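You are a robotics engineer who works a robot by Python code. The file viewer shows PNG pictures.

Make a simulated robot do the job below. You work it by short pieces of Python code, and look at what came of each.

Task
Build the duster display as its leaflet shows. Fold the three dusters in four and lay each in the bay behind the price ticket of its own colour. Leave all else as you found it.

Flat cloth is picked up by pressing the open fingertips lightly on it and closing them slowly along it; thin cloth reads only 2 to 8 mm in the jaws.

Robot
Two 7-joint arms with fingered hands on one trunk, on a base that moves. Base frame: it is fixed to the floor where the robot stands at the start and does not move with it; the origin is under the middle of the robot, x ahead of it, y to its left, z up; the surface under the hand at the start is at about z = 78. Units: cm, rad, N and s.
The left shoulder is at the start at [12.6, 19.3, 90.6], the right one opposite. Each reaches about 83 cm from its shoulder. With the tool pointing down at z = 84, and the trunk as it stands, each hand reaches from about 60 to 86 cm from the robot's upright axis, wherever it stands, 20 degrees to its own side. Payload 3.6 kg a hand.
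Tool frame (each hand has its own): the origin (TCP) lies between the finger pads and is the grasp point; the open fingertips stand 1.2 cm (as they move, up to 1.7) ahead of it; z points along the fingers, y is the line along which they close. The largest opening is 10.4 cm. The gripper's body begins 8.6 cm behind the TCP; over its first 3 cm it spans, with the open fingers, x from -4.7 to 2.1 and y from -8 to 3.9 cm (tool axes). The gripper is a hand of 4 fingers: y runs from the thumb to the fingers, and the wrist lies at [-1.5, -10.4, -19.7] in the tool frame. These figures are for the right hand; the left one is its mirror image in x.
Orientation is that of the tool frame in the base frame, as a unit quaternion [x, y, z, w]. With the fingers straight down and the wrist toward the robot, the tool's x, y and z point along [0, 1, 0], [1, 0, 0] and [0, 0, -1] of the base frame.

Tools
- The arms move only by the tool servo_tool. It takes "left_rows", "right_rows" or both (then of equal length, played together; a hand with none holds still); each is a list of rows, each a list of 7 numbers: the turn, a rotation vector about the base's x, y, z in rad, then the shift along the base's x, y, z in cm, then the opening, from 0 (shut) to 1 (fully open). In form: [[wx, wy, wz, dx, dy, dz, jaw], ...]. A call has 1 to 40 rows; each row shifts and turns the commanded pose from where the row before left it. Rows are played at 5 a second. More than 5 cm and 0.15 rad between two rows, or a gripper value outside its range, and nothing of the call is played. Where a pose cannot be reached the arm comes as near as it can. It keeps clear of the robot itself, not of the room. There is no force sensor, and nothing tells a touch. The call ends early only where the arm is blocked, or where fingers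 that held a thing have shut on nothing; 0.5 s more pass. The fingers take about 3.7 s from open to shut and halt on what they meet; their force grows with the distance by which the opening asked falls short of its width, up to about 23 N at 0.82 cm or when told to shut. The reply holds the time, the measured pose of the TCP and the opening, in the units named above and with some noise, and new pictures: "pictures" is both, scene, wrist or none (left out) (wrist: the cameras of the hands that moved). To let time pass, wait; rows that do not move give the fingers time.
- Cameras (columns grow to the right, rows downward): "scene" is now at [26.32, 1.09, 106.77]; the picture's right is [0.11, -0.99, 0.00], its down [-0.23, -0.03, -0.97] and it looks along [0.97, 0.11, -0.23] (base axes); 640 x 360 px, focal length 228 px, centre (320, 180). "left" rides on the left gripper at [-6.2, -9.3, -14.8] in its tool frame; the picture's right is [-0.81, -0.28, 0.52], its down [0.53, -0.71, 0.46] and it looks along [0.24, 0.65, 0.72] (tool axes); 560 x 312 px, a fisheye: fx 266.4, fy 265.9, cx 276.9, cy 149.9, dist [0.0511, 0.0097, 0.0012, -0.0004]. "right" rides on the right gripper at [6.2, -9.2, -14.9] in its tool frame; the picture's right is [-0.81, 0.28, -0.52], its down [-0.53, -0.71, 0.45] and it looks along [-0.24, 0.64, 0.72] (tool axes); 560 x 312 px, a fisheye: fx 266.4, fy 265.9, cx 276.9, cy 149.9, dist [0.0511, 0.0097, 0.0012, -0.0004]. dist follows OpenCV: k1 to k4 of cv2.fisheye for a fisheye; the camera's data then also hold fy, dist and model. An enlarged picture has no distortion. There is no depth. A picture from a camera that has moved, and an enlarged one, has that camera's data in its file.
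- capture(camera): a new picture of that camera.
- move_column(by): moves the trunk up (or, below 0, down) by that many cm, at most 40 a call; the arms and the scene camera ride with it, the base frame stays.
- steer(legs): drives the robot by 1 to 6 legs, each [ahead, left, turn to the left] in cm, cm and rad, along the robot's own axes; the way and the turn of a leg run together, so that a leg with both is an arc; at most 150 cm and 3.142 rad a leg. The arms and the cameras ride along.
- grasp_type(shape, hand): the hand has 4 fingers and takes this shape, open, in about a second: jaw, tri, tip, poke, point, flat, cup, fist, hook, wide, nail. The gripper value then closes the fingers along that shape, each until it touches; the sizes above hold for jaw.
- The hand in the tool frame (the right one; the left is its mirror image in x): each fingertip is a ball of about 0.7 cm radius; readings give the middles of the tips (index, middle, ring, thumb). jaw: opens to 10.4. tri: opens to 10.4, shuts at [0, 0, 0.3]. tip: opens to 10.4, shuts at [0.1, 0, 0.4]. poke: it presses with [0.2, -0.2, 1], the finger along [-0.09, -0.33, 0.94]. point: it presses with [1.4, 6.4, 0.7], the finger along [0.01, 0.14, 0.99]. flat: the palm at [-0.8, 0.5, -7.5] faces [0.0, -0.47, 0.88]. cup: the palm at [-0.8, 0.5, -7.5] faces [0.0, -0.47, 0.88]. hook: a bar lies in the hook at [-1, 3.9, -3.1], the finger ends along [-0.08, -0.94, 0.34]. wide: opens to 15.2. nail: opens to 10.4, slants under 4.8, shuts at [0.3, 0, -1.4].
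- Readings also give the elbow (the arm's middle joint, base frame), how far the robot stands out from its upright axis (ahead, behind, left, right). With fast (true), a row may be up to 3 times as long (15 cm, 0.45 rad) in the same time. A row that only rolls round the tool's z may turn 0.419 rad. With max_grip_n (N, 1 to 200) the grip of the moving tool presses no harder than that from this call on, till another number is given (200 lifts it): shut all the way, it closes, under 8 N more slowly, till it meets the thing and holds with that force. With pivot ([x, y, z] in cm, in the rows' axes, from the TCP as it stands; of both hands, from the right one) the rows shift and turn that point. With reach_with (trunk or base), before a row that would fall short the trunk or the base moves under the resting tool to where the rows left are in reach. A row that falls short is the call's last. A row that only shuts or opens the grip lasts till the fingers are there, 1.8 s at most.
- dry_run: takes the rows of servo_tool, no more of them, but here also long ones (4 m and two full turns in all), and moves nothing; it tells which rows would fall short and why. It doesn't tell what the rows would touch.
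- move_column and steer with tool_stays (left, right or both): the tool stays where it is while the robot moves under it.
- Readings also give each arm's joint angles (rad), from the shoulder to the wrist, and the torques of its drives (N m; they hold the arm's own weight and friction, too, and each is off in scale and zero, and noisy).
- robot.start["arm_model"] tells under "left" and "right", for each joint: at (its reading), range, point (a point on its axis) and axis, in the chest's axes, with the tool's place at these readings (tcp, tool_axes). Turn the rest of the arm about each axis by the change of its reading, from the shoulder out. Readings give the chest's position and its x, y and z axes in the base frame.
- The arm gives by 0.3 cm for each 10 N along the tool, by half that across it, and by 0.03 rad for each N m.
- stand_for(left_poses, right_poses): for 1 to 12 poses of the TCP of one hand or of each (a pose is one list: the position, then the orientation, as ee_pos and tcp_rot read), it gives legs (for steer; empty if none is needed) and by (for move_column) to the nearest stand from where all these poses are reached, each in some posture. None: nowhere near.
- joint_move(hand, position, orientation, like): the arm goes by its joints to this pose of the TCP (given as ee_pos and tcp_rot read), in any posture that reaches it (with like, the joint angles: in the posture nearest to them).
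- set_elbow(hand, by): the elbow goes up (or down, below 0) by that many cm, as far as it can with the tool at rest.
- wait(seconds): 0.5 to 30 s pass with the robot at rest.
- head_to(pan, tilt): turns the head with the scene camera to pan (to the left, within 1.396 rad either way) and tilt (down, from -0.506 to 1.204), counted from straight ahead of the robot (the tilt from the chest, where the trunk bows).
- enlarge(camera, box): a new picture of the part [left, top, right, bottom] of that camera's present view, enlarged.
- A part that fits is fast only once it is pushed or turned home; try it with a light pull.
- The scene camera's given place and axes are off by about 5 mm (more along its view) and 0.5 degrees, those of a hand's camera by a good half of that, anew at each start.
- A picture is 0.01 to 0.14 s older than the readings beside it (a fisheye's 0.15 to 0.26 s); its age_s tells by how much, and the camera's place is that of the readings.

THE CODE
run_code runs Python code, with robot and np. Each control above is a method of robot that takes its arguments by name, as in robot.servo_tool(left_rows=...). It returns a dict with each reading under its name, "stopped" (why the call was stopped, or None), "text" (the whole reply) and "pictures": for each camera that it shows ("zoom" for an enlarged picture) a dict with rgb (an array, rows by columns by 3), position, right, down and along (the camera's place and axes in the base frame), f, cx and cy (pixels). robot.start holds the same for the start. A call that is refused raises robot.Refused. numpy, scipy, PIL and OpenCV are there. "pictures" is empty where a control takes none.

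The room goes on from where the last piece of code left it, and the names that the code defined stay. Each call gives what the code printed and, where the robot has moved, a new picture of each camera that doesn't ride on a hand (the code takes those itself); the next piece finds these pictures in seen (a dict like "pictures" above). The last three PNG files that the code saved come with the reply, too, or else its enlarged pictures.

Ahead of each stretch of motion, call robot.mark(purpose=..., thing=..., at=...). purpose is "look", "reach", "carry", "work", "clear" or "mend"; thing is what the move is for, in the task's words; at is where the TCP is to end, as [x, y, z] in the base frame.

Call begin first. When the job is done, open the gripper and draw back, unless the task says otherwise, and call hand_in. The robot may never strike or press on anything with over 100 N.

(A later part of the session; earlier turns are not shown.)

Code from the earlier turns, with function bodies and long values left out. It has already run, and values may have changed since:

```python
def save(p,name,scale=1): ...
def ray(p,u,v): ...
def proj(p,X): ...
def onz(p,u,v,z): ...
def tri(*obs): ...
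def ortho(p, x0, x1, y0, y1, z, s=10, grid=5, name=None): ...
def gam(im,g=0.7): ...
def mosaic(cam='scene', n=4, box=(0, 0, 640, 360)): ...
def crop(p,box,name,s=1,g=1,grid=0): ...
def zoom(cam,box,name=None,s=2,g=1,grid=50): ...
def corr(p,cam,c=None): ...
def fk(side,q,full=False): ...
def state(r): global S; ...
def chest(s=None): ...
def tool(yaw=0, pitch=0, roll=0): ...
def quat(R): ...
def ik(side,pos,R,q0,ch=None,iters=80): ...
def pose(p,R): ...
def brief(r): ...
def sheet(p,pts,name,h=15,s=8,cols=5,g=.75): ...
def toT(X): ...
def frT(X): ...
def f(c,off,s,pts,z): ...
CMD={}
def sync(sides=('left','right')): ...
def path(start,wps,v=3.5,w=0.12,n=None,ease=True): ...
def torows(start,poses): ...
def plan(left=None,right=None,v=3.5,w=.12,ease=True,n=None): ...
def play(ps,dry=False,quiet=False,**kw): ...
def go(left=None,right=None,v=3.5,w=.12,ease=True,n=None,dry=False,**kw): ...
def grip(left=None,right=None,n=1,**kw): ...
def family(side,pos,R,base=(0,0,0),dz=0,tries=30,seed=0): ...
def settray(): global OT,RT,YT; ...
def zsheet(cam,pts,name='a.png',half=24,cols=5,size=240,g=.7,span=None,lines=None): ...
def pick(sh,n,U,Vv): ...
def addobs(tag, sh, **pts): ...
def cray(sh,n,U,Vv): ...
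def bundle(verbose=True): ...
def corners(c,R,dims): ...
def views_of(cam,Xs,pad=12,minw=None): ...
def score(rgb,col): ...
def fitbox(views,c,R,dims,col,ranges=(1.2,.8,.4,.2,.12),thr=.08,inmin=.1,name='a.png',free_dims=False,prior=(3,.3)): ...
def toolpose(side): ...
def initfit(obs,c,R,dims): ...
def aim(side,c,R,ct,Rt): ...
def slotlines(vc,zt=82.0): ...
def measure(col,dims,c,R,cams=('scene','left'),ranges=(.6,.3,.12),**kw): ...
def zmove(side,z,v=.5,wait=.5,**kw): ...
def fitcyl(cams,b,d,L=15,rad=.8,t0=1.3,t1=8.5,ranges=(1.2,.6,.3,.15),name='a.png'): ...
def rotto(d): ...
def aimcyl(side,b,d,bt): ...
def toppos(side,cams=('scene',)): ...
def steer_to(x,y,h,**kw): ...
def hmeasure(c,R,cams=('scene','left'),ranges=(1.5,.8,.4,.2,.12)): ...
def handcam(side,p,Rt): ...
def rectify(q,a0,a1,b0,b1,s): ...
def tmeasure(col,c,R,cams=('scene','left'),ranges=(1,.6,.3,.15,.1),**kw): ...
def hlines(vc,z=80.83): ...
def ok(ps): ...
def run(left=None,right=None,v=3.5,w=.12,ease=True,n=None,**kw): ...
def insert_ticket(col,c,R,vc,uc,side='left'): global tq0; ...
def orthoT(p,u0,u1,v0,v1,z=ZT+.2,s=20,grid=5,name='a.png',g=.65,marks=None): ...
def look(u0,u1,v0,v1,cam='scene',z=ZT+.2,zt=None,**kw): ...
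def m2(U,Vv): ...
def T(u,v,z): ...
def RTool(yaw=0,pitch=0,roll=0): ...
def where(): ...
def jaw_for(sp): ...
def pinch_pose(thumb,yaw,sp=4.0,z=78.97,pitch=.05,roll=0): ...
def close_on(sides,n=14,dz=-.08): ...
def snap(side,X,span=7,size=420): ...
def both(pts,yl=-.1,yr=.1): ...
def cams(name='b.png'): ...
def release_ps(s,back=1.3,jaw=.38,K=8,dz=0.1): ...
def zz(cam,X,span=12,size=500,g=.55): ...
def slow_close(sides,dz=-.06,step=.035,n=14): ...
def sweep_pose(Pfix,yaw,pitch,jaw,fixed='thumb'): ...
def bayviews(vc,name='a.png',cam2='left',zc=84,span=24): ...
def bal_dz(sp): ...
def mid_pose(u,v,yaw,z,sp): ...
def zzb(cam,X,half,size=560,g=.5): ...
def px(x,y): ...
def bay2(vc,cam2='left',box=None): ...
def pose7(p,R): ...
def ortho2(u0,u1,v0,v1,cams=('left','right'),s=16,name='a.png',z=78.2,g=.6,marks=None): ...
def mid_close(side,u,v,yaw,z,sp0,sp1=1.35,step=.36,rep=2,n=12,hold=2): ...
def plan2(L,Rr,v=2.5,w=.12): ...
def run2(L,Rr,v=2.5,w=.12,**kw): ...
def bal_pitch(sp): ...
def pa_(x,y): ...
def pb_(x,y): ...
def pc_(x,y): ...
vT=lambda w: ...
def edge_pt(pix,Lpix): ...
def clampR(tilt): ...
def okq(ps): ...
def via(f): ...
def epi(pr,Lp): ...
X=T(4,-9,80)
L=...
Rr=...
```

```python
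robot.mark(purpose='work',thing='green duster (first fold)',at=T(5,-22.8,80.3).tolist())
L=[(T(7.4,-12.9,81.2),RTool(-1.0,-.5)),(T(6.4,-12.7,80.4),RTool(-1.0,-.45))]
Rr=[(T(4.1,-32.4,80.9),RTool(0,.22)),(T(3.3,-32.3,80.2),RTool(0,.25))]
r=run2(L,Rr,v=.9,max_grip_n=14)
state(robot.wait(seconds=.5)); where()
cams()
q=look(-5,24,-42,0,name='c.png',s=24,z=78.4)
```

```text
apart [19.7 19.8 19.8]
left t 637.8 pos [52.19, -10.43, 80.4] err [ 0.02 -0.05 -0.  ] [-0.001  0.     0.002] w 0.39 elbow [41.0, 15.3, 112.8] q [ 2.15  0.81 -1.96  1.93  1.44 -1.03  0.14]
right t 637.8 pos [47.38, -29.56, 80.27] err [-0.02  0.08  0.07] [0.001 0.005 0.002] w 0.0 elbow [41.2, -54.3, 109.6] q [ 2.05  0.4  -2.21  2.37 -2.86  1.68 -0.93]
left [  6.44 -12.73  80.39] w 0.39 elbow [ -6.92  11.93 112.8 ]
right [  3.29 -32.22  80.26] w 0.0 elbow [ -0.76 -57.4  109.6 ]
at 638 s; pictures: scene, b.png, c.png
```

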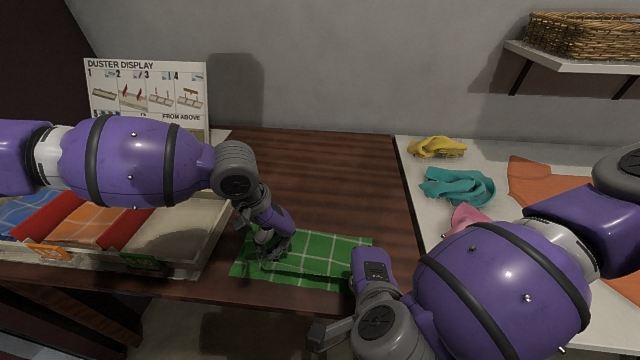

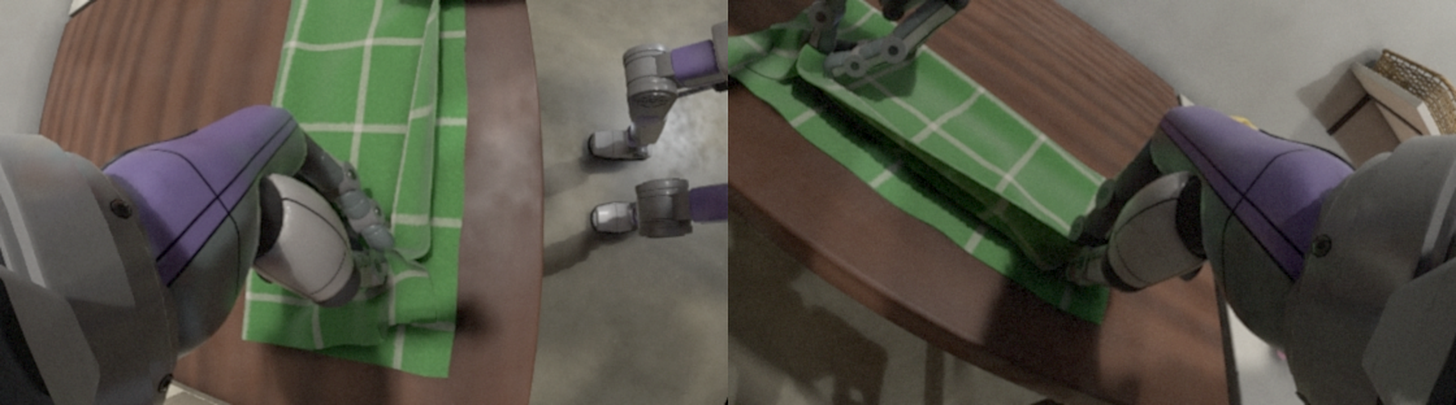

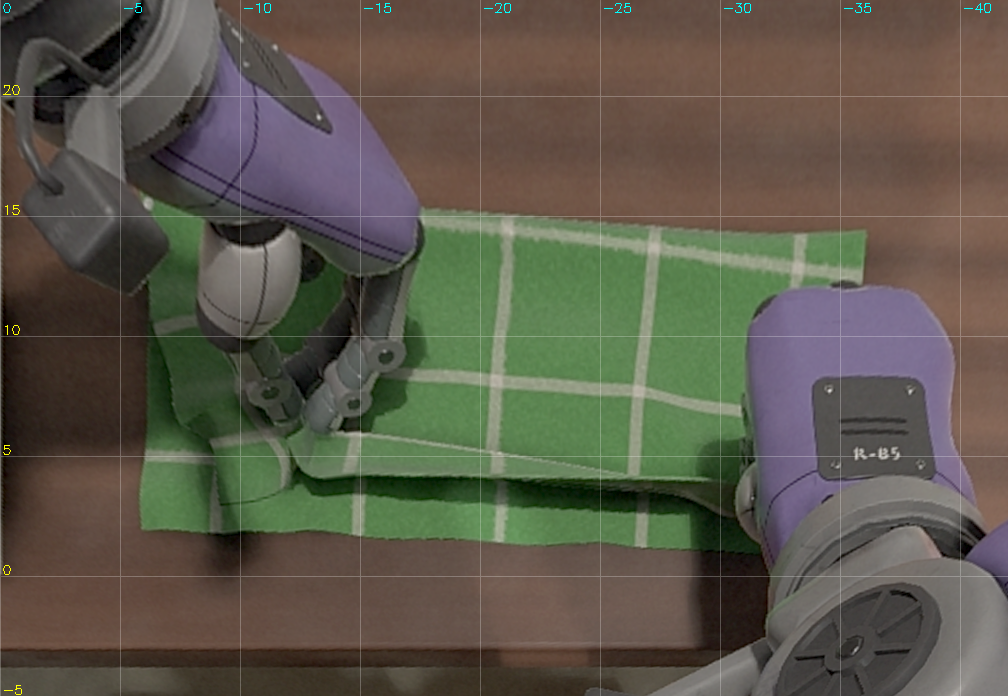

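```python
robot.mark(purpose='mend',thing='green duster (crease back to the middle)',at=T(8,-22.8,80.6).tolist())
L=[(T(8,-13.0,81.6),RTool(-.95,-.45)),(T(9.6,-13.0,81.3),RTool(-.95,-.45))]
Rr=[(T(5.3,-32.3,81.3),RTool(0,.25)),(T(7.2,-32.4,81.0),RTool(0,.28))]
r=run2(L,Rr,v=1.0,max_grip_n=14)
state(robot.wait(seconds=.5)); where()
cams()
q=look(-5,24,-42,0,name='c.png',s=24,z=78.4)
```

```text
apart [19.5 19.8 19.6]
left t 640.2 pos [55.32, -10.98, 81.22] err [-0.01 -0.03 -0.08] [-0.001  0.002 -0.001] w 0.39 elbow [42.0, 13.9, 112.9] q [ 2.14  0.76 -1.92  1.8   1.5  -1.05  0.1 ]
right t 640.2 pos [51.21, -30.07, 81.06] err [-0.07  0.01  0.06] [0.002 0.009 0.   ] w 0.0 elbow [40.9, -55.3, 111.0] q [ 2.1   0.44 -2.19  2.29 -2.85  1.58 -0.98]
left [  9.61 -13.04  81.23] w 0.39 elbow [ -5.81  10.62 112.9 ]
right [  7.13 -32.4   81.07] w 0.0 elbow [ -0.98 -58.42 111.  ]
at 641 s; pictures: scene, b.png, c.png
```

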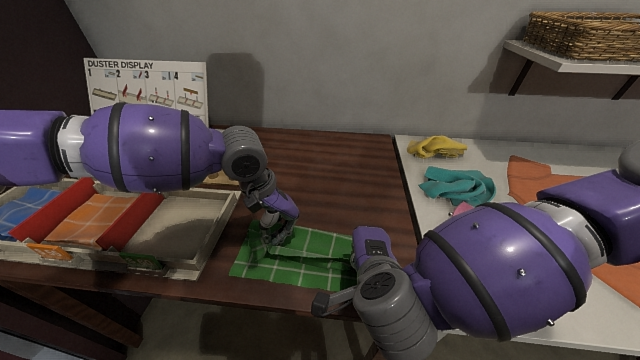

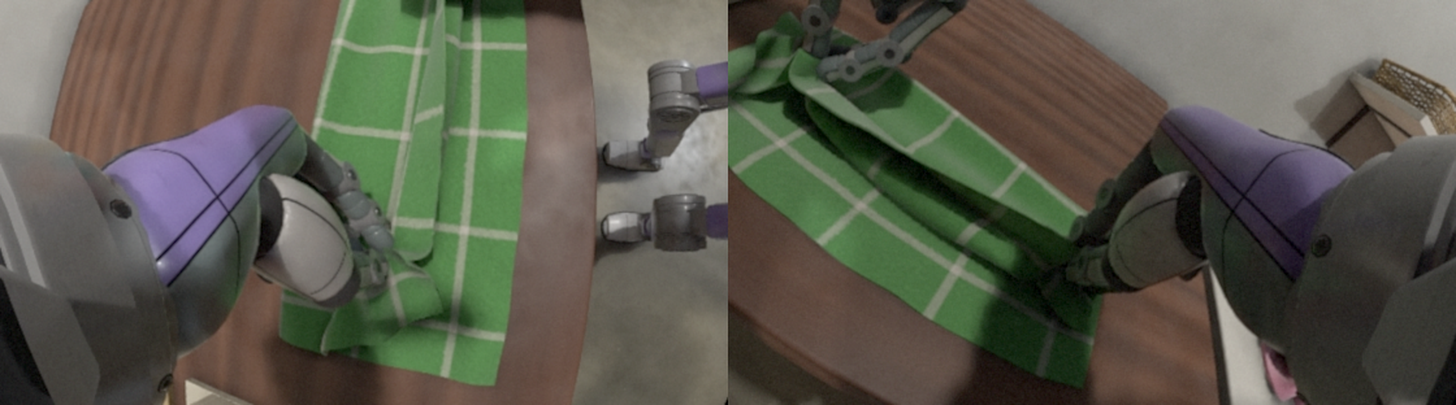

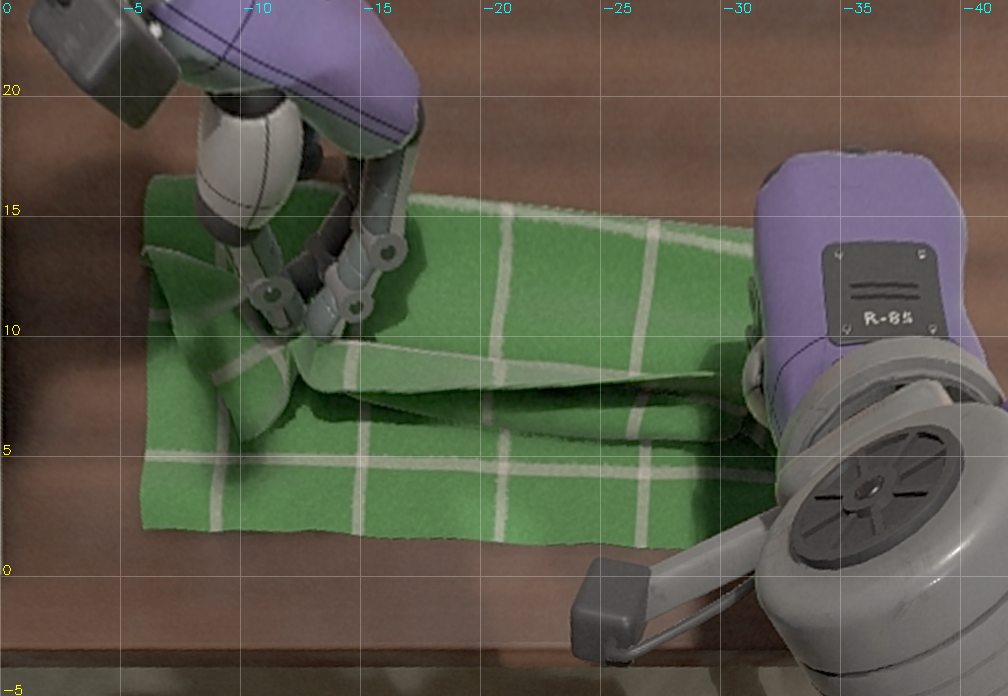

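```python
robot.mark(purpose='mend',thing='green duster (first fold again, lower)',at=T(8.3,-22.8,81.3).tolist())
L=[(T(13.5,-13.1,85.3),RTool(-.85,-.4)),(T(20.5,-13.2,83.3),RTool(-.7,-.3)),(T(14.5,-13.1,82.7),RTool(-.85,-.4)),(T(9.5,-13.1,81.6),RTool(-.95,-.45))]
Rr=[(T(13,-32.7,87.3),RTool(0,.15)),(T(22,-32.8,84.2),RTool(0,.1)),(T(13.8,-32.7,83),RTool(0,.2)),(T(7.0,-32.6,81.2),RTool(0,.28))]
r=run2(L,Rr,v=1.8,max_grip_n=14)
state(robot.wait(seconds=.5)); where()
cams()
q=look(-5,24,-42,0,name='c.png',s=24,z=78.4)
```

```text
apart [19.6 19.7 19.7]
left t 645.4 pos [55.23, -11.08, 81.53] err [ 0.01 -0.04 -0.07] [ 0.     0.005 -0.   ] w 0.39 elbow [42.0, 13.9, 113.1] q [ 2.15  0.76 -1.92  1.81  1.51 -1.05  0.1 ]
right t 645.4 pos [51.05, -30.22, 81.22] err [-0.01  0.04  0.02] [0.002 0.006 0.   ] w 0.0 elbow [40.6, -55.7, 110.5] q [ 2.08  0.45 -2.18  2.3  -2.86  1.59 -1.  ]
left [  9.5  -13.12  81.53] w 0.39 elbow [ -5.81  10.62 113.1 ]
right [  7.   -32.56  81.23] w 0.0 elbow [ -1.24 -58.84 110.6 ]
at 646 s; pictures: scene, b.png, c.png
```

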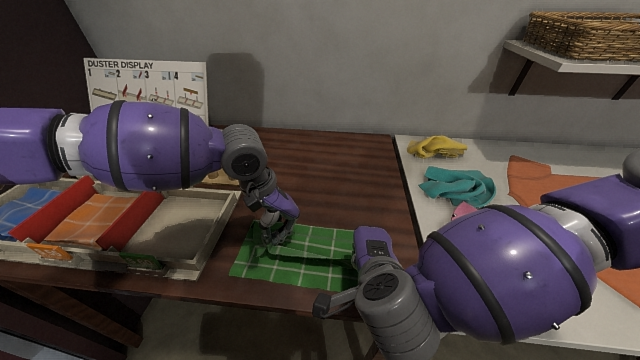

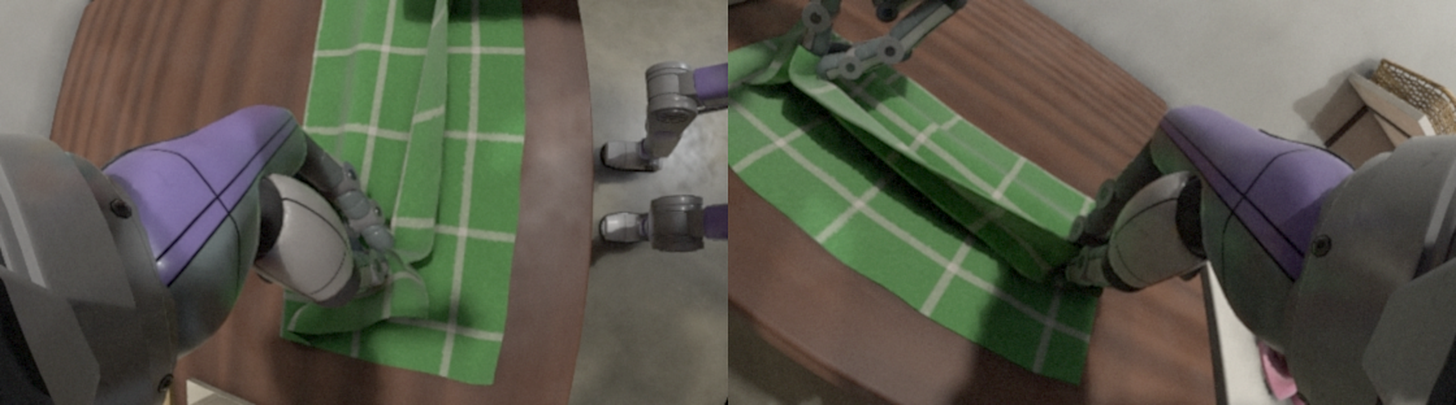

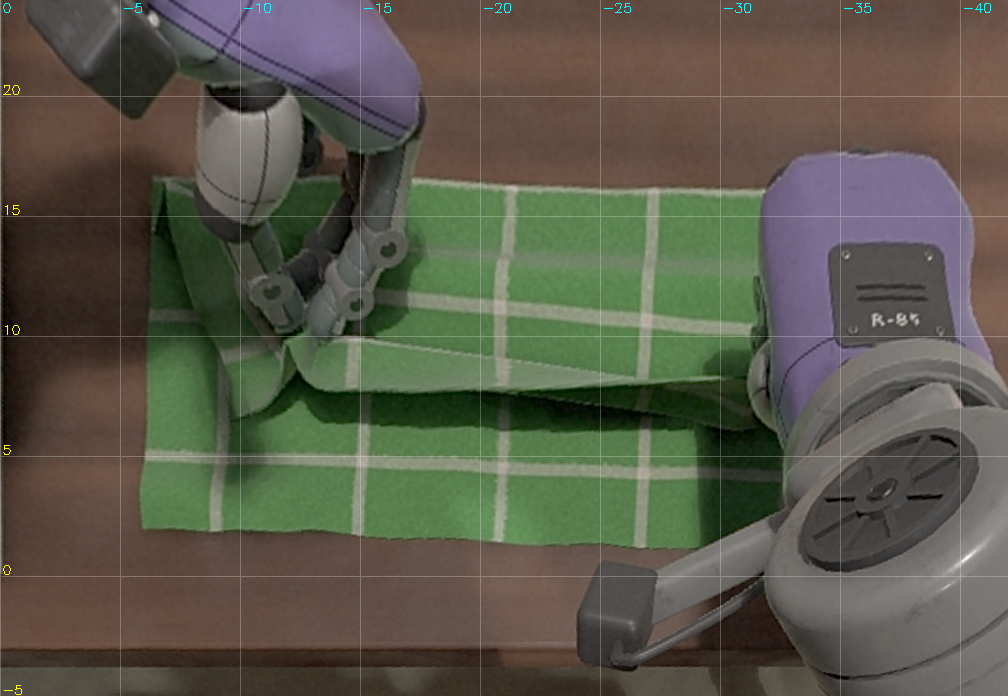

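```python
robot.mark(purpose='clear',thing='green duster',at=T(3,-22,87).tolist())
jo=jaw_for(5.2)
L=[(T(9.2,-12.8,81.3),RTool(-.95,-.4),.12),(T(7.8,-11.3,81.2),RTool(-.9,-.25),jo),(T(5.0,-9.0,80.9),RTool(-.85,-.1),jo),(T(3.6,-8.2,83),RTool(-.85,-.05),jo),(T(4.5,-9.5,87),RTool(-1.0,0),.5)]
Rr=[(T(6.5,-32.6,81.0),RTool(0,.22),.12),(T(4.2,-32.6,80.9),RTool(0,.12),jo),(T(1.2,-32.6,80.7),RTool(0,0),jo),(T(0,-33,83),RTool(0,-.05),jo),(T(4,-42,90),RTool(0,-.05),.42)]
r=run2(L[:3],Rr[:3],v=.75,max_grip_n=14,quiet=True)
r=run2(L[3:],Rr[3:],v=2.4)
state(robot.wait(seconds=.5))
cams()
q=look(-5,24,-42,0,name='c.png',s=24,z=78.4)
```

```text
apart [19.8 23.9 23.9]
apart [24.2 32.6 32.6]
left t 651.0 pos [50.56, -7.0, 86.91] err [ 0.01  0.03 -0.09] [ 0.    -0.002 -0.   ] w 5.12 elbow [29.2, 24.9, 112.8] q [ 2.2   1.31 -1.89  2.21  1.52 -0.73 -0.13]
right t 651.0 pos [47.17, -39.41, 90.07] err [-0.1  -0.04  0.07] [0.002 0.005 0.001] w 4.34 elbow [30.5, -67.1, 118.1] q [ 2.44  0.94 -2.04  2.48 -2.22  1.31 -1.48]
at 652 s; pictures: scene, b.png, c.png
```

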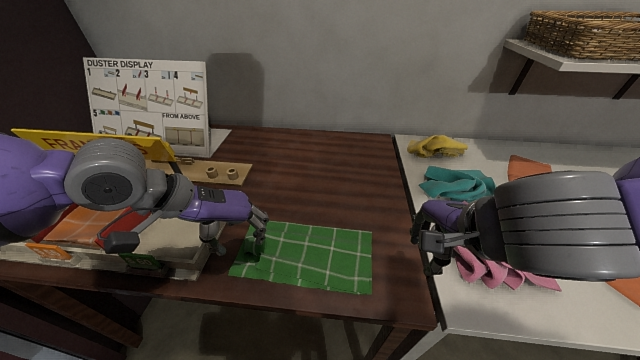

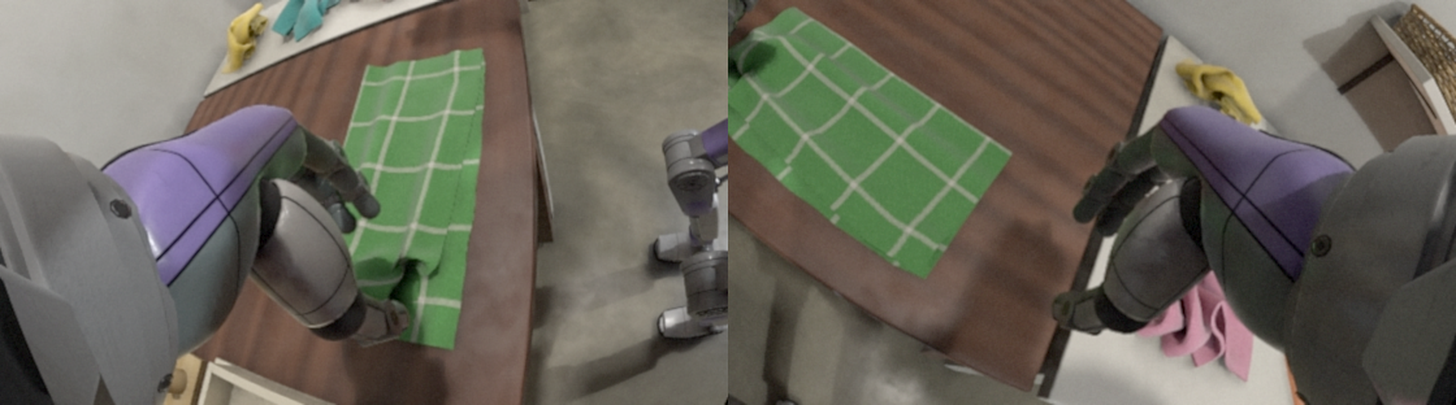

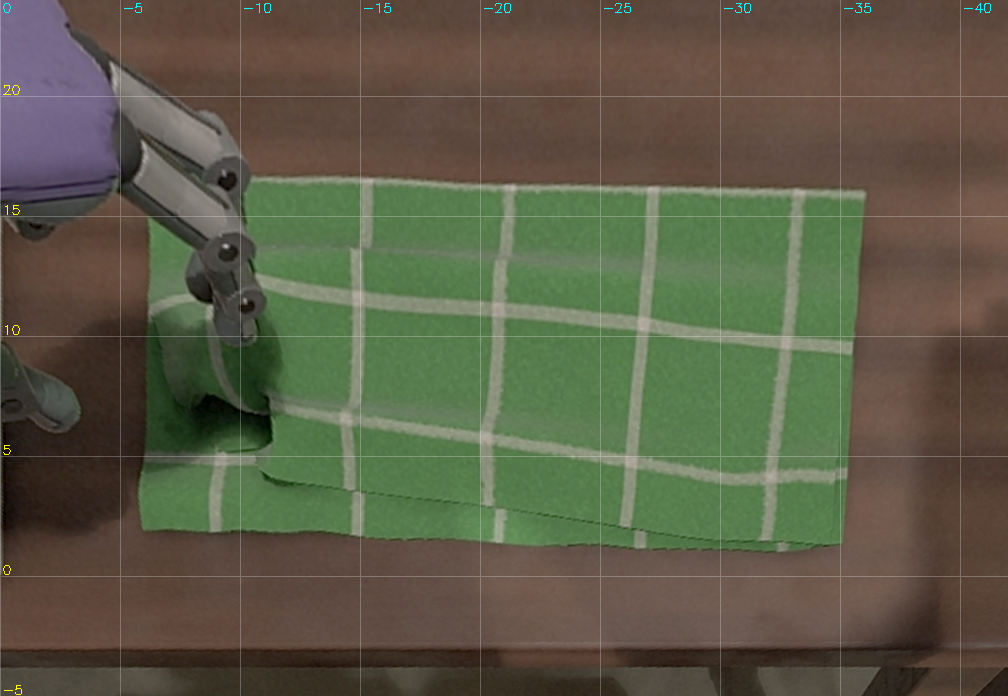

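```python
X=T(7.5,-9.5,79)
ia,za=zzb('scene',X,(5,5,2),size=700,g=.4); ib,zb=zzb('left',X,(5,5,2),size=700,g=.4); ic,zc=zzb('right',X,(5,5,2),size=700,g=.4)
save(np.hstack([ia,ib]),'a.png'); save(ic,'b.png')
```

```text
at 652 s; pictures: a.png, b.png
```

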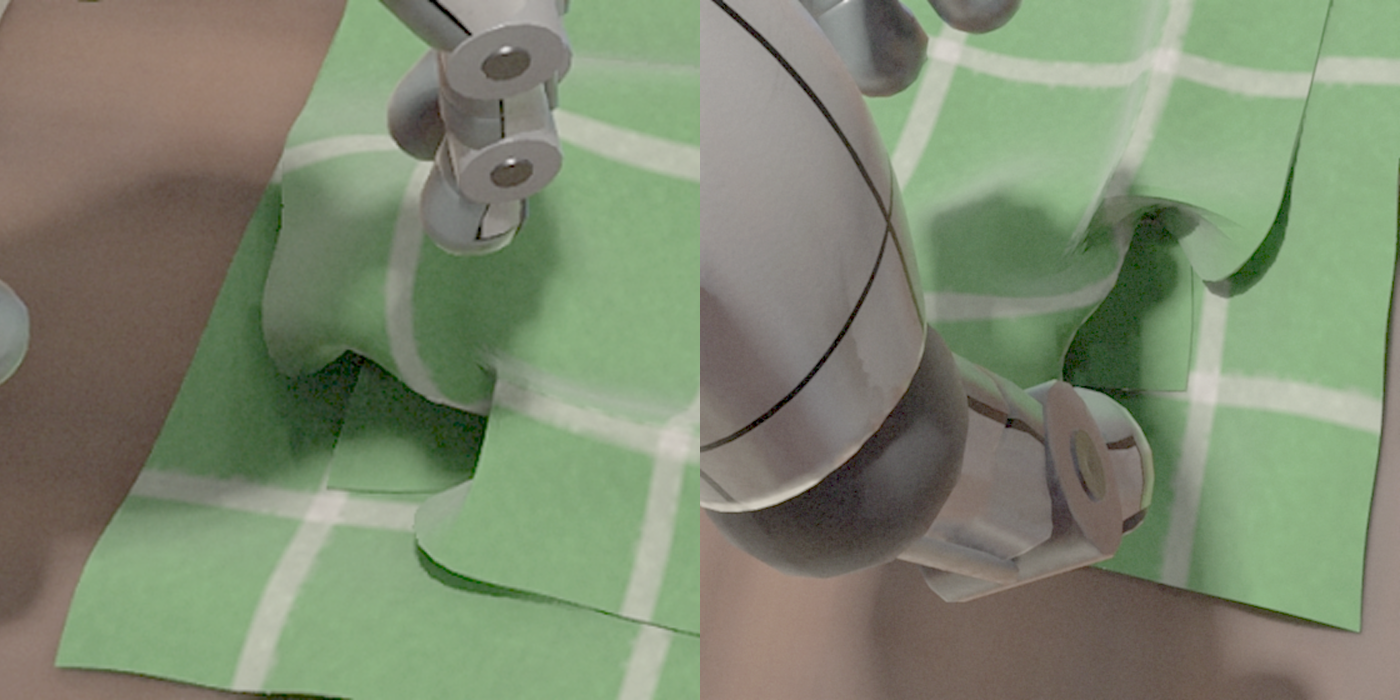

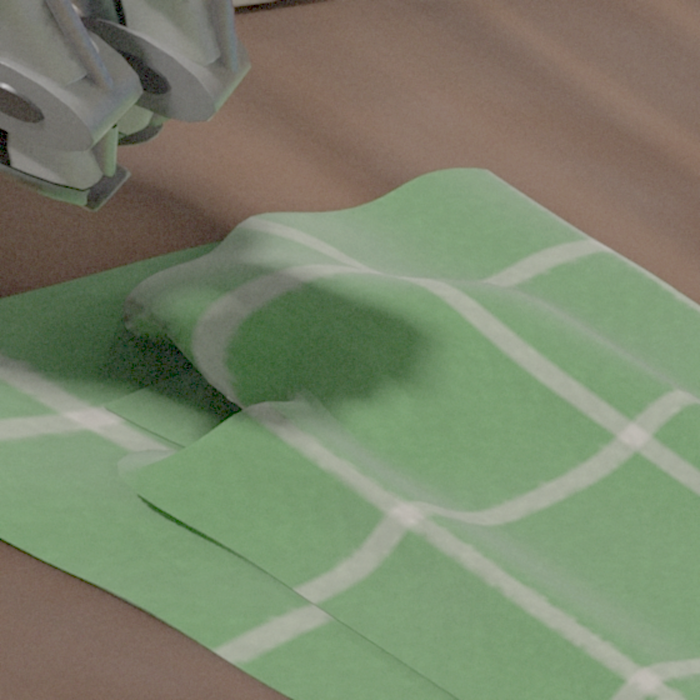

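```python
yP=-.8; dP=np.array([np.cos(yP),np.sin(yP)]); thP=np.array([6.0,-9.8]); fP=thP+5.2*dP
def rev_pose(sp,z):
    c=fP-dP*sp/2; return mid_pose(c[0],c[1],yP,z,sp)
robot.mark(purpose='mend',thing='green duster (pleated corner)',at=rev_pose(10,79.2)[0].tolist())
r=run(left=[rev_pose(5.2,82.5),rev_pose(5.2,79.8)],v=1.6,quiet=True)
r=run(left=[rev_pose(5.2,79.2)],v=.3)
ps=[rev_pose(sp,79.2) for sp in np.arange(5.5,10.3,.3)]
r=play({'left':ps+[ps[-1]]},max_grip_n=14)
p,R,j=CMD['left']
r=run(left=[(p+[0,0,2.5],R,j),(T(7,-15,85),RTool(-1.2,.02),jaw_for(7.5))],v=2.0,quiet=True)
state(robot.wait(seconds=.5))
cams()
q=look(-5,24,-42,0,name='c.png',s=24,z=78.4)
```

```text
left t 654.4 pos [53.69, -9.51, 79.36] err [ 0.03 -0.04  0.14] [ 0.002 -0.003 -0.002] w 3.84 elbow [33.5, 22.3, 110.0] q [ 1.99  1.14 -1.92  2.09  1.02 -0.56  0.39]
left t 658.6 pos [52.11, -7.39, 79.36] err [0.06 0.11 0.16] [ 0.004 -0.001 -0.002] w 8.74 elbow [31.5, 23.7, 110.3] q [ 2.    1.22 -1.94  2.14  1.05 -0.56  0.33]
at 661 s; pictures: scene, b.png, c.png
```

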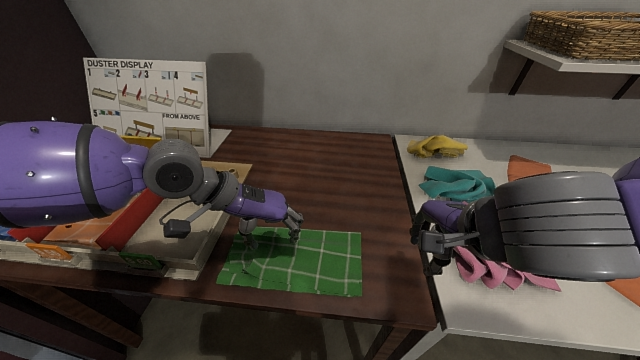

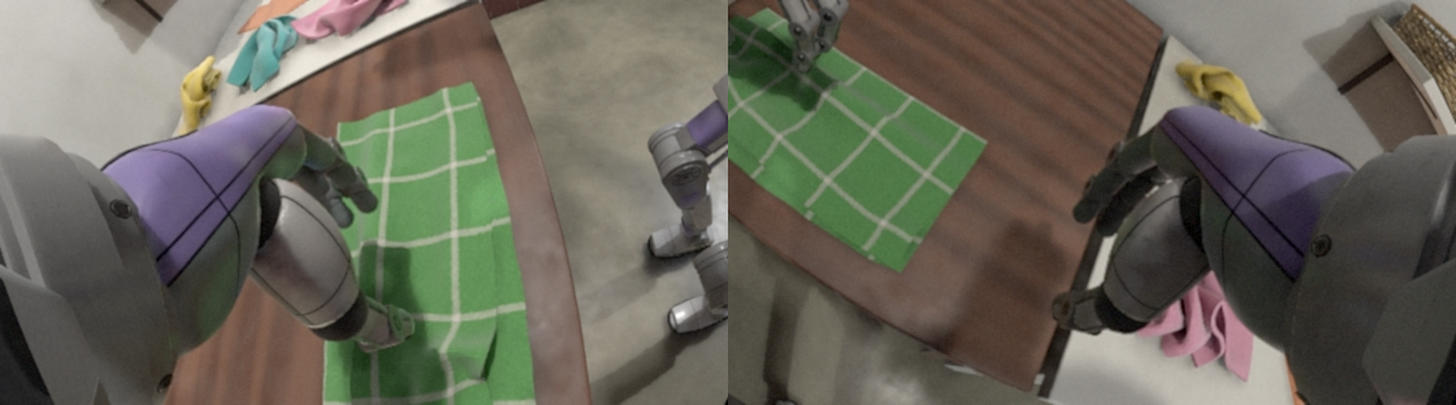

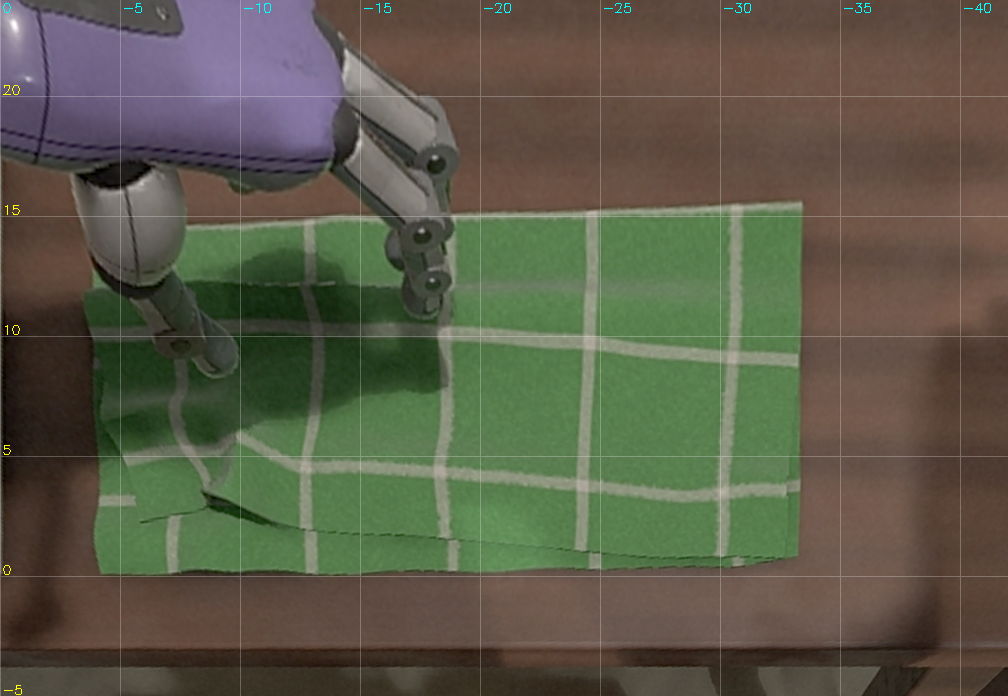

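```python
def bal_pitch(sp): return float(np.interp(sp,[1.4,2,3,4.5,6,7.5,9],[.05,.05,.05,.035,.018,.012,.01]))
def bal_dz(sp): return float(np.interp(sp,[1.4,2.6,4.5,6,7.5],[-.14,-.12,-.05,0,0]))
um,vm,ym=7.9,-18.65,-np.pi/2
robot.mark(purpose='reach',thing='green duster (middle line)',at=T(um,vm,79.2).tolist())
r=run(left=[mid_pose(um,vm,ym,82,7.5),mid_pose(um,vm,ym,79.7,7.5)],v=2.0,w=.14,quiet=True)
r=run(left=[mid_pose(um,vm,ym,79.15,7.5)],v=.3)
robot.mark(purpose='work',thing='green duster (pinch at the middle line)',at=T(um,vm,79.2).tolist())
r=mid_close('left',um,vm,ym,79.15,7.5,4.26,hold=1)
q=look(-5,24,-40,2,name='c.png',s=24,z=78.4)
save(np.hstack([zz(c,T(um-2,vm,78.5),14) for c in('scene','left','right')]),'a.png')
```

```text
left t 663.6 pos [53.26, -16.39, 79.29] err [0.11 0.05 0.14] [-0.    -0.004  0.002] w 6.16 elbow [40.0, 16.3, 109.0] q [ 1.97  0.86 -1.84  1.79  1.93 -0.73 -0.9 ]
left t 667.4 pos [53.28, -16.41, 79.36] err [0.13 0.03 0.27] [ 0.003 -0.006 -0.   ] w 2.74 elbow [39.7, 16.5, 108.7] q [ 1.96  0.87 -1.82  1.78  1.95 -0.73 -0.94]
[[-0.82, 2.16, 0.35], [0.97, 2.21, 0.42], [2.48, -0.68, -5.5], [0.18, -2.17, 0.34]]
at 667 s; pictures: scene, c.png, a.png
```

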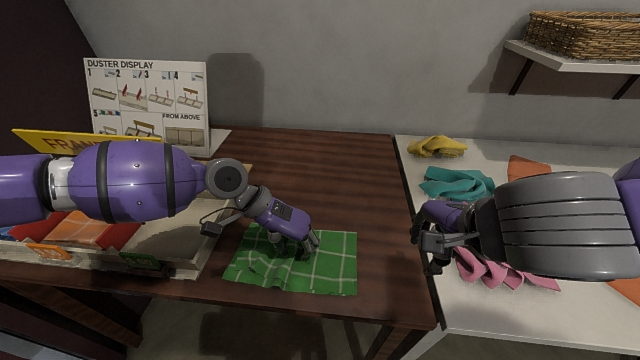

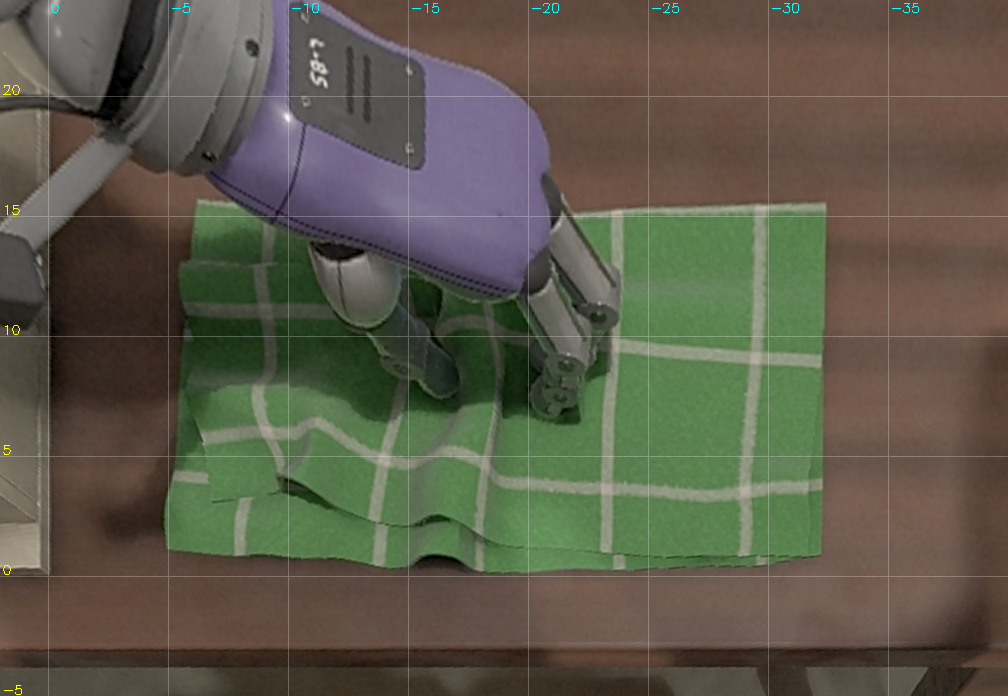

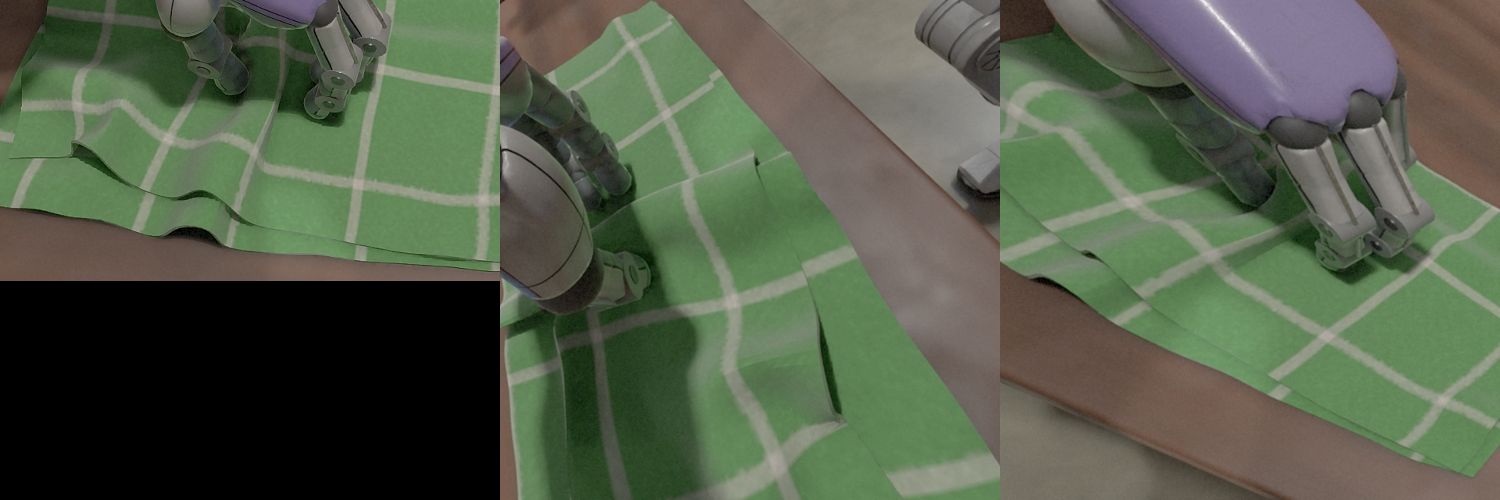

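```python
X=T(7.9,-18.65,79)
a,va=zzb('scene',X,(9,16,3),size=700); b,vb=zzb('left',X,(7,7,2),size=560); c,vc_=zzb('right',X,(7,7,2),size=560)
save(a,'a.png'); save(np.hstack([b,c]),'b.png')
print(S['left_fingertips'],S['left_gripper_width']); where()
q=look(-3,25,-38,4,name='c.png',s=20)
```

```text
[[-0.82, 2.16, 0.35], [0.97, 2.21, 0.42], [2.48, -0.68, -5.5], [0.18, -2.17, 0.34]] 2.74
left [  8.03 -18.61  79.36] w 2.74 elbow [ -8.32  13.02 108.7 ]
right [  3.88 -42.06  90.09] w 4.34 elbow [-10.33 -71.07 118.2 ]
at 667 s; pictures: a.png, b.png, c.png
```

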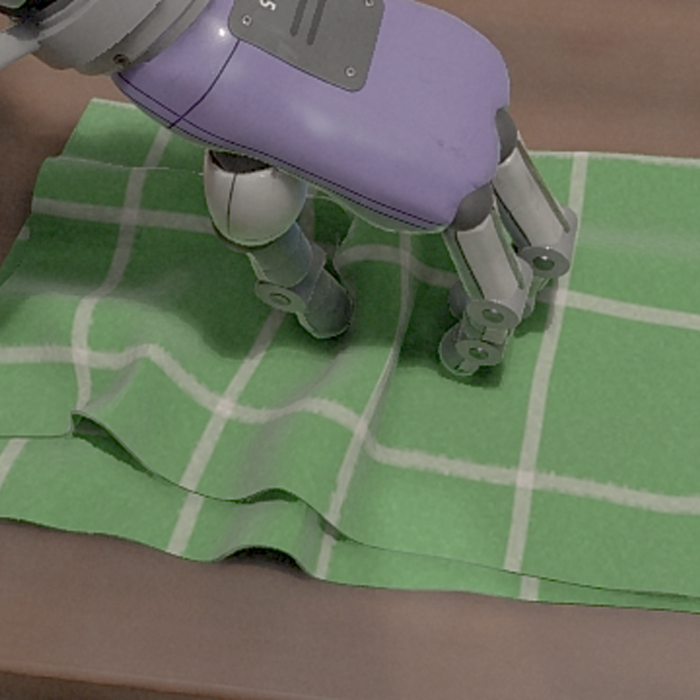

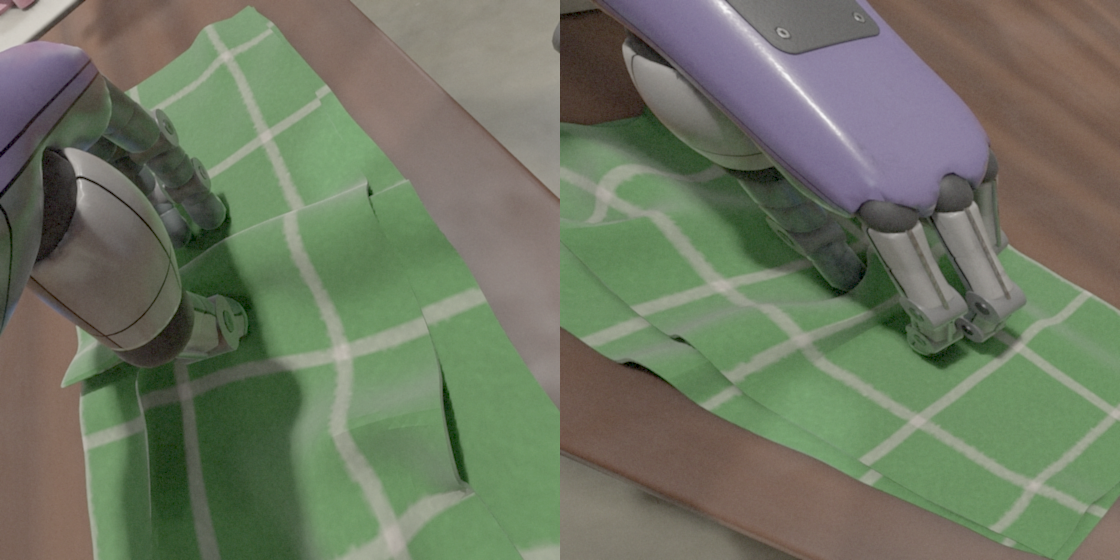

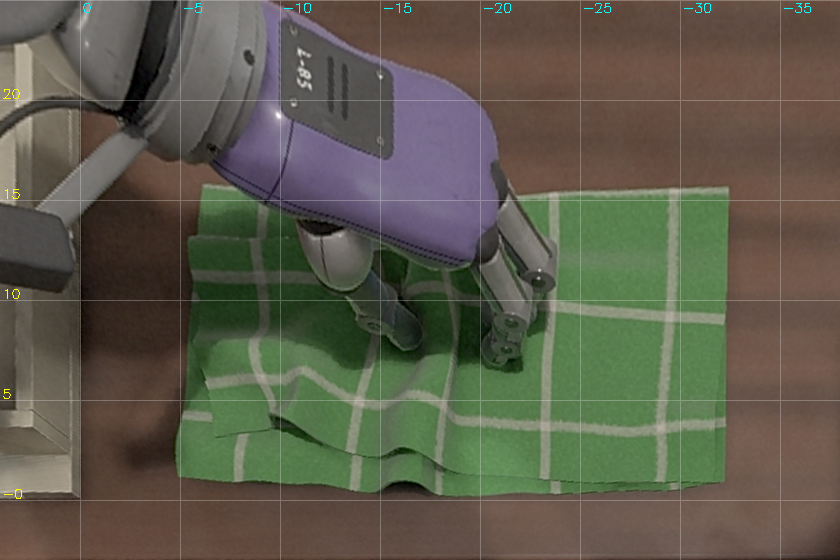

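```python
robot.mark(purpose='reach',thing='green duster, middle of the folded strip',at=T(7.9,-18.65,79.1).tolist())
mid_close('left',um,vm,ym,79.17,4.26,sp1=2.6,hold=1)
X=T(7.9,-18.65,79)
a,va=zzb('scene',X,(9,16,3),size=700); b,vb=zzb('left',X,(7,7,2),size=560); c,vc_=zzb('right',X,(7,7,2),size=560)
save(a,'a.png'); save(np.hstack([b,c]),'b.png')
```

```text
left t 669.7 pos [53.26, -16.38, 79.18] err [0.11 0.06 0.13] [-0.002  0.002 -0.   ] w 1.29 elbow [39.51, 16.7, 108.4] q [ 1.94  0.87 -1.81  1.78  1.98 -0.73 -0.97]
[[-0.8, 1.03, 0.31], [0.96, 1.18, 0.32], [2.48, -0.36, -6.59], [-0.17, -0.71, 0.08]]
at 670 s; pictures: scene, a.png, b.png
```

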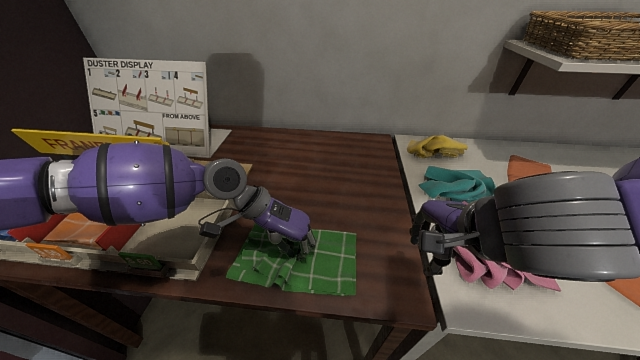

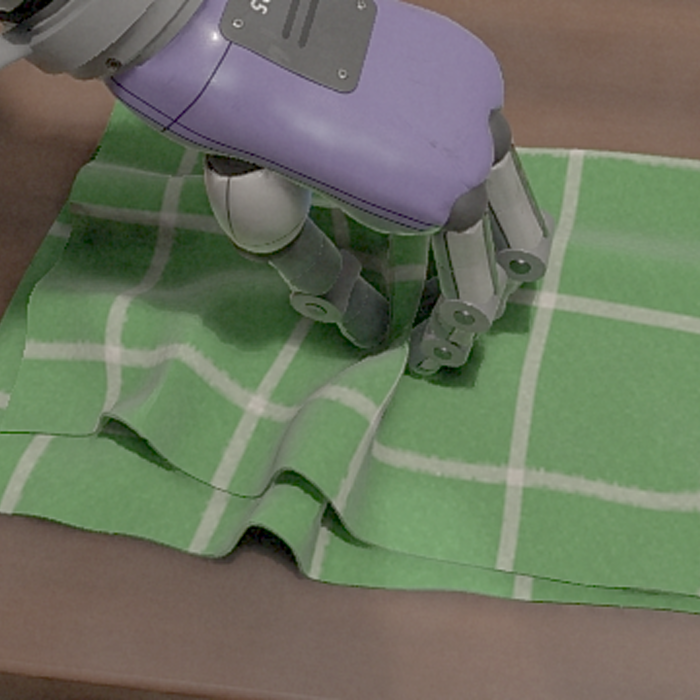

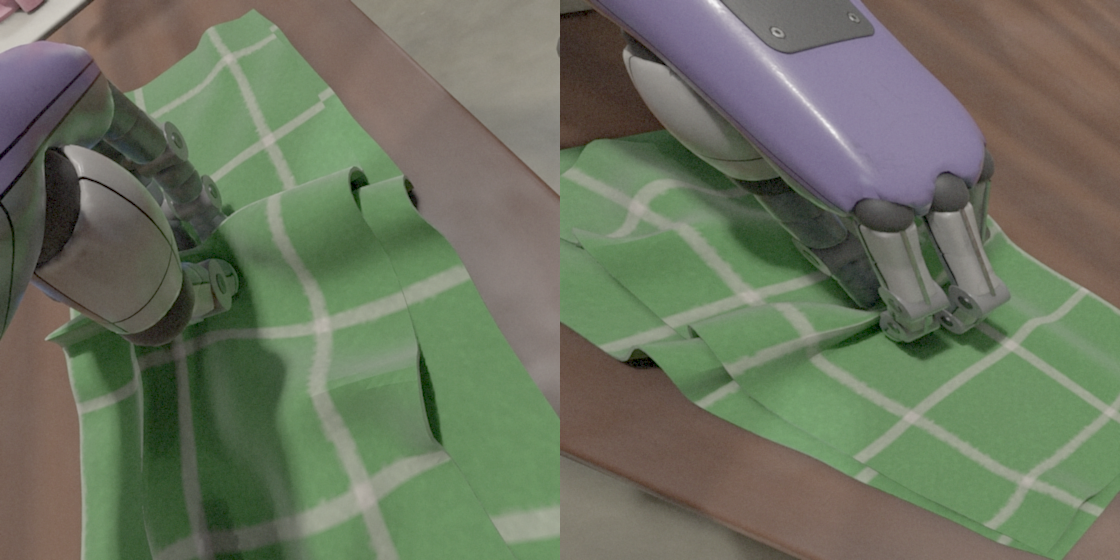

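```python
p=mid_pose(um,vm,ym,79.17,1.35)
r=play({'left':[p]*3},max_grip_n=12); print(S['left_fingertips'])
X=T(7.9,-18.65,79)
a,va=zzb('scene',X,(9,16,3),size=700); b,vb=zzb('left',X,(7,7,2),size=560); c,vc_=zzb('right',X,(7,7,2),size=560)
save(a,'a.png'); save(np.hstack([b,c]),'b.png')
```

```text
left t 671.2 pos [53.27, -16.36, 79.2] err [0.12 0.08 0.17] [-0.002  0.002 -0.   ] w 0.98 elbow [39.51, 16.7, 108.4] q [ 1.94  0.87 -1.81  1.77  1.98 -0.73 -0.97]
[[-0.81, 0.86, 0.37], [0.94, 1.1, 0.3], [2.48, -0.36, -6.59], [-0.04, -0.66, 0.15]]
at 671 s; pictures: scene, a.png, b.png
```

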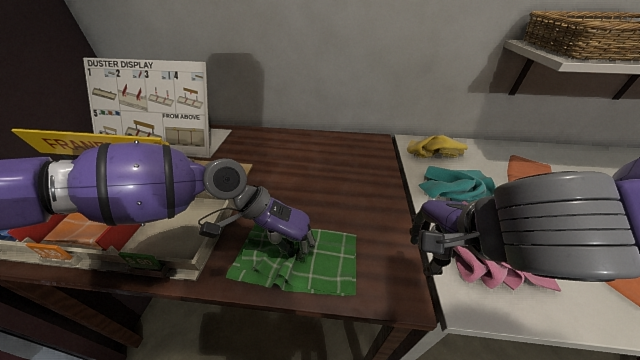

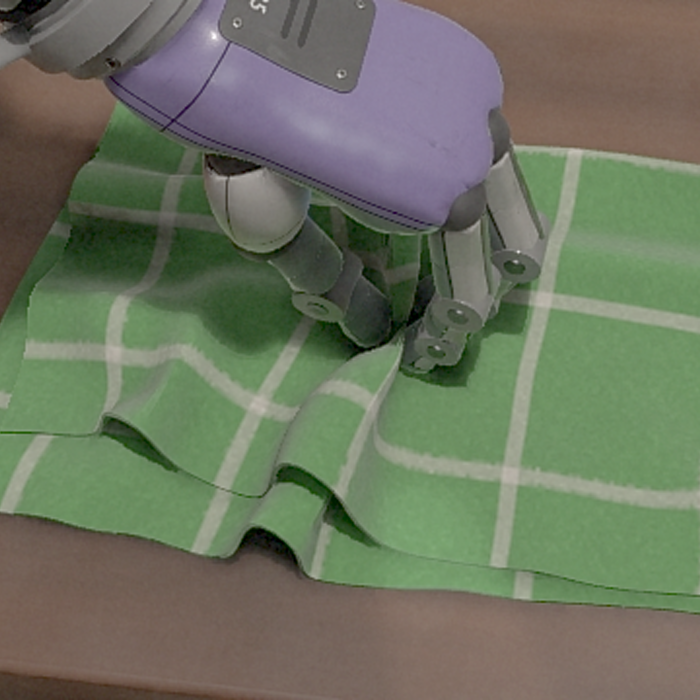

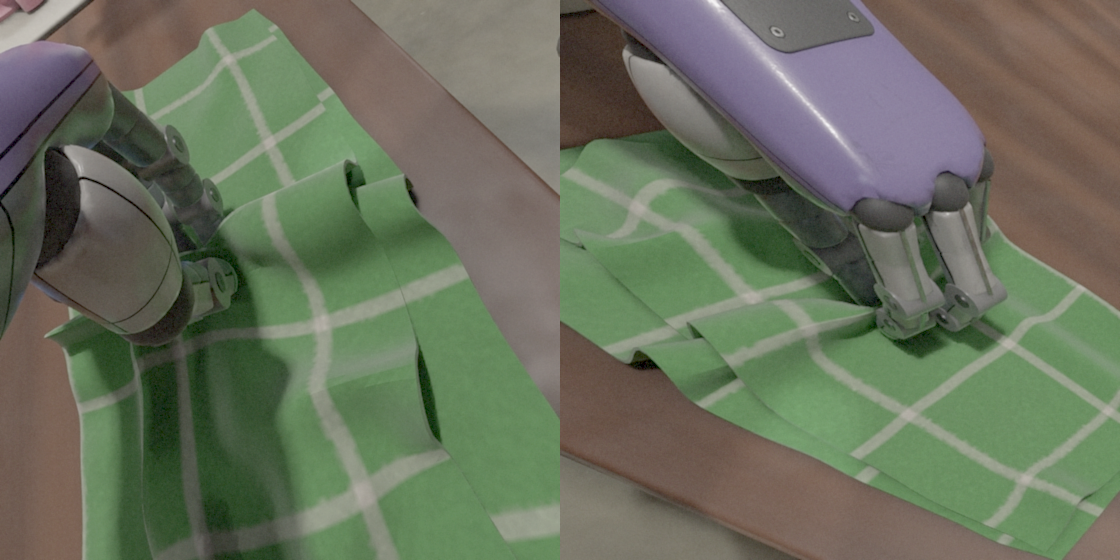

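```python
robot.mark(purpose='work',thing='green duster, second fold (lift by the middle line)',at=T(7.9,-18.65,85).tolist())
R0=CMD['left'][1]
run(left=[(T(7.9,-18.65,85),R0,0)],v=1.2,max_grip_n=12); print(S['left_fingertips'])
X=T(7.9,-18.65,82)
a,va=zzb('scene',X,(9,16,6),size=700); b,vb=zzb('left',X,(7,7,4),size=560); c,vc_=zzb('right',X,(7,7,4),size=560)
save(a,'a.png'); save(np.hstack([b,c]),'b.png')
```

```text
left t 673.1 pos [53.25, -16.34, 84.98] err [ 0.1   0.1  -0.02] [-0.002  0.002 -0.   ] w 0.56 elbow [39.1, 17.6, 111.1] q [ 2.05  0.91 -1.78  1.85  2.   -0.81 -0.89]
[[-0.93, 0.81, 0.45], [0.9, 0.84, 0.31], [2.47, -0.43, -6.69], [-0.2, -0.72, 0.21]]
at 673 s; pictures: scene, a.png, b.png
```

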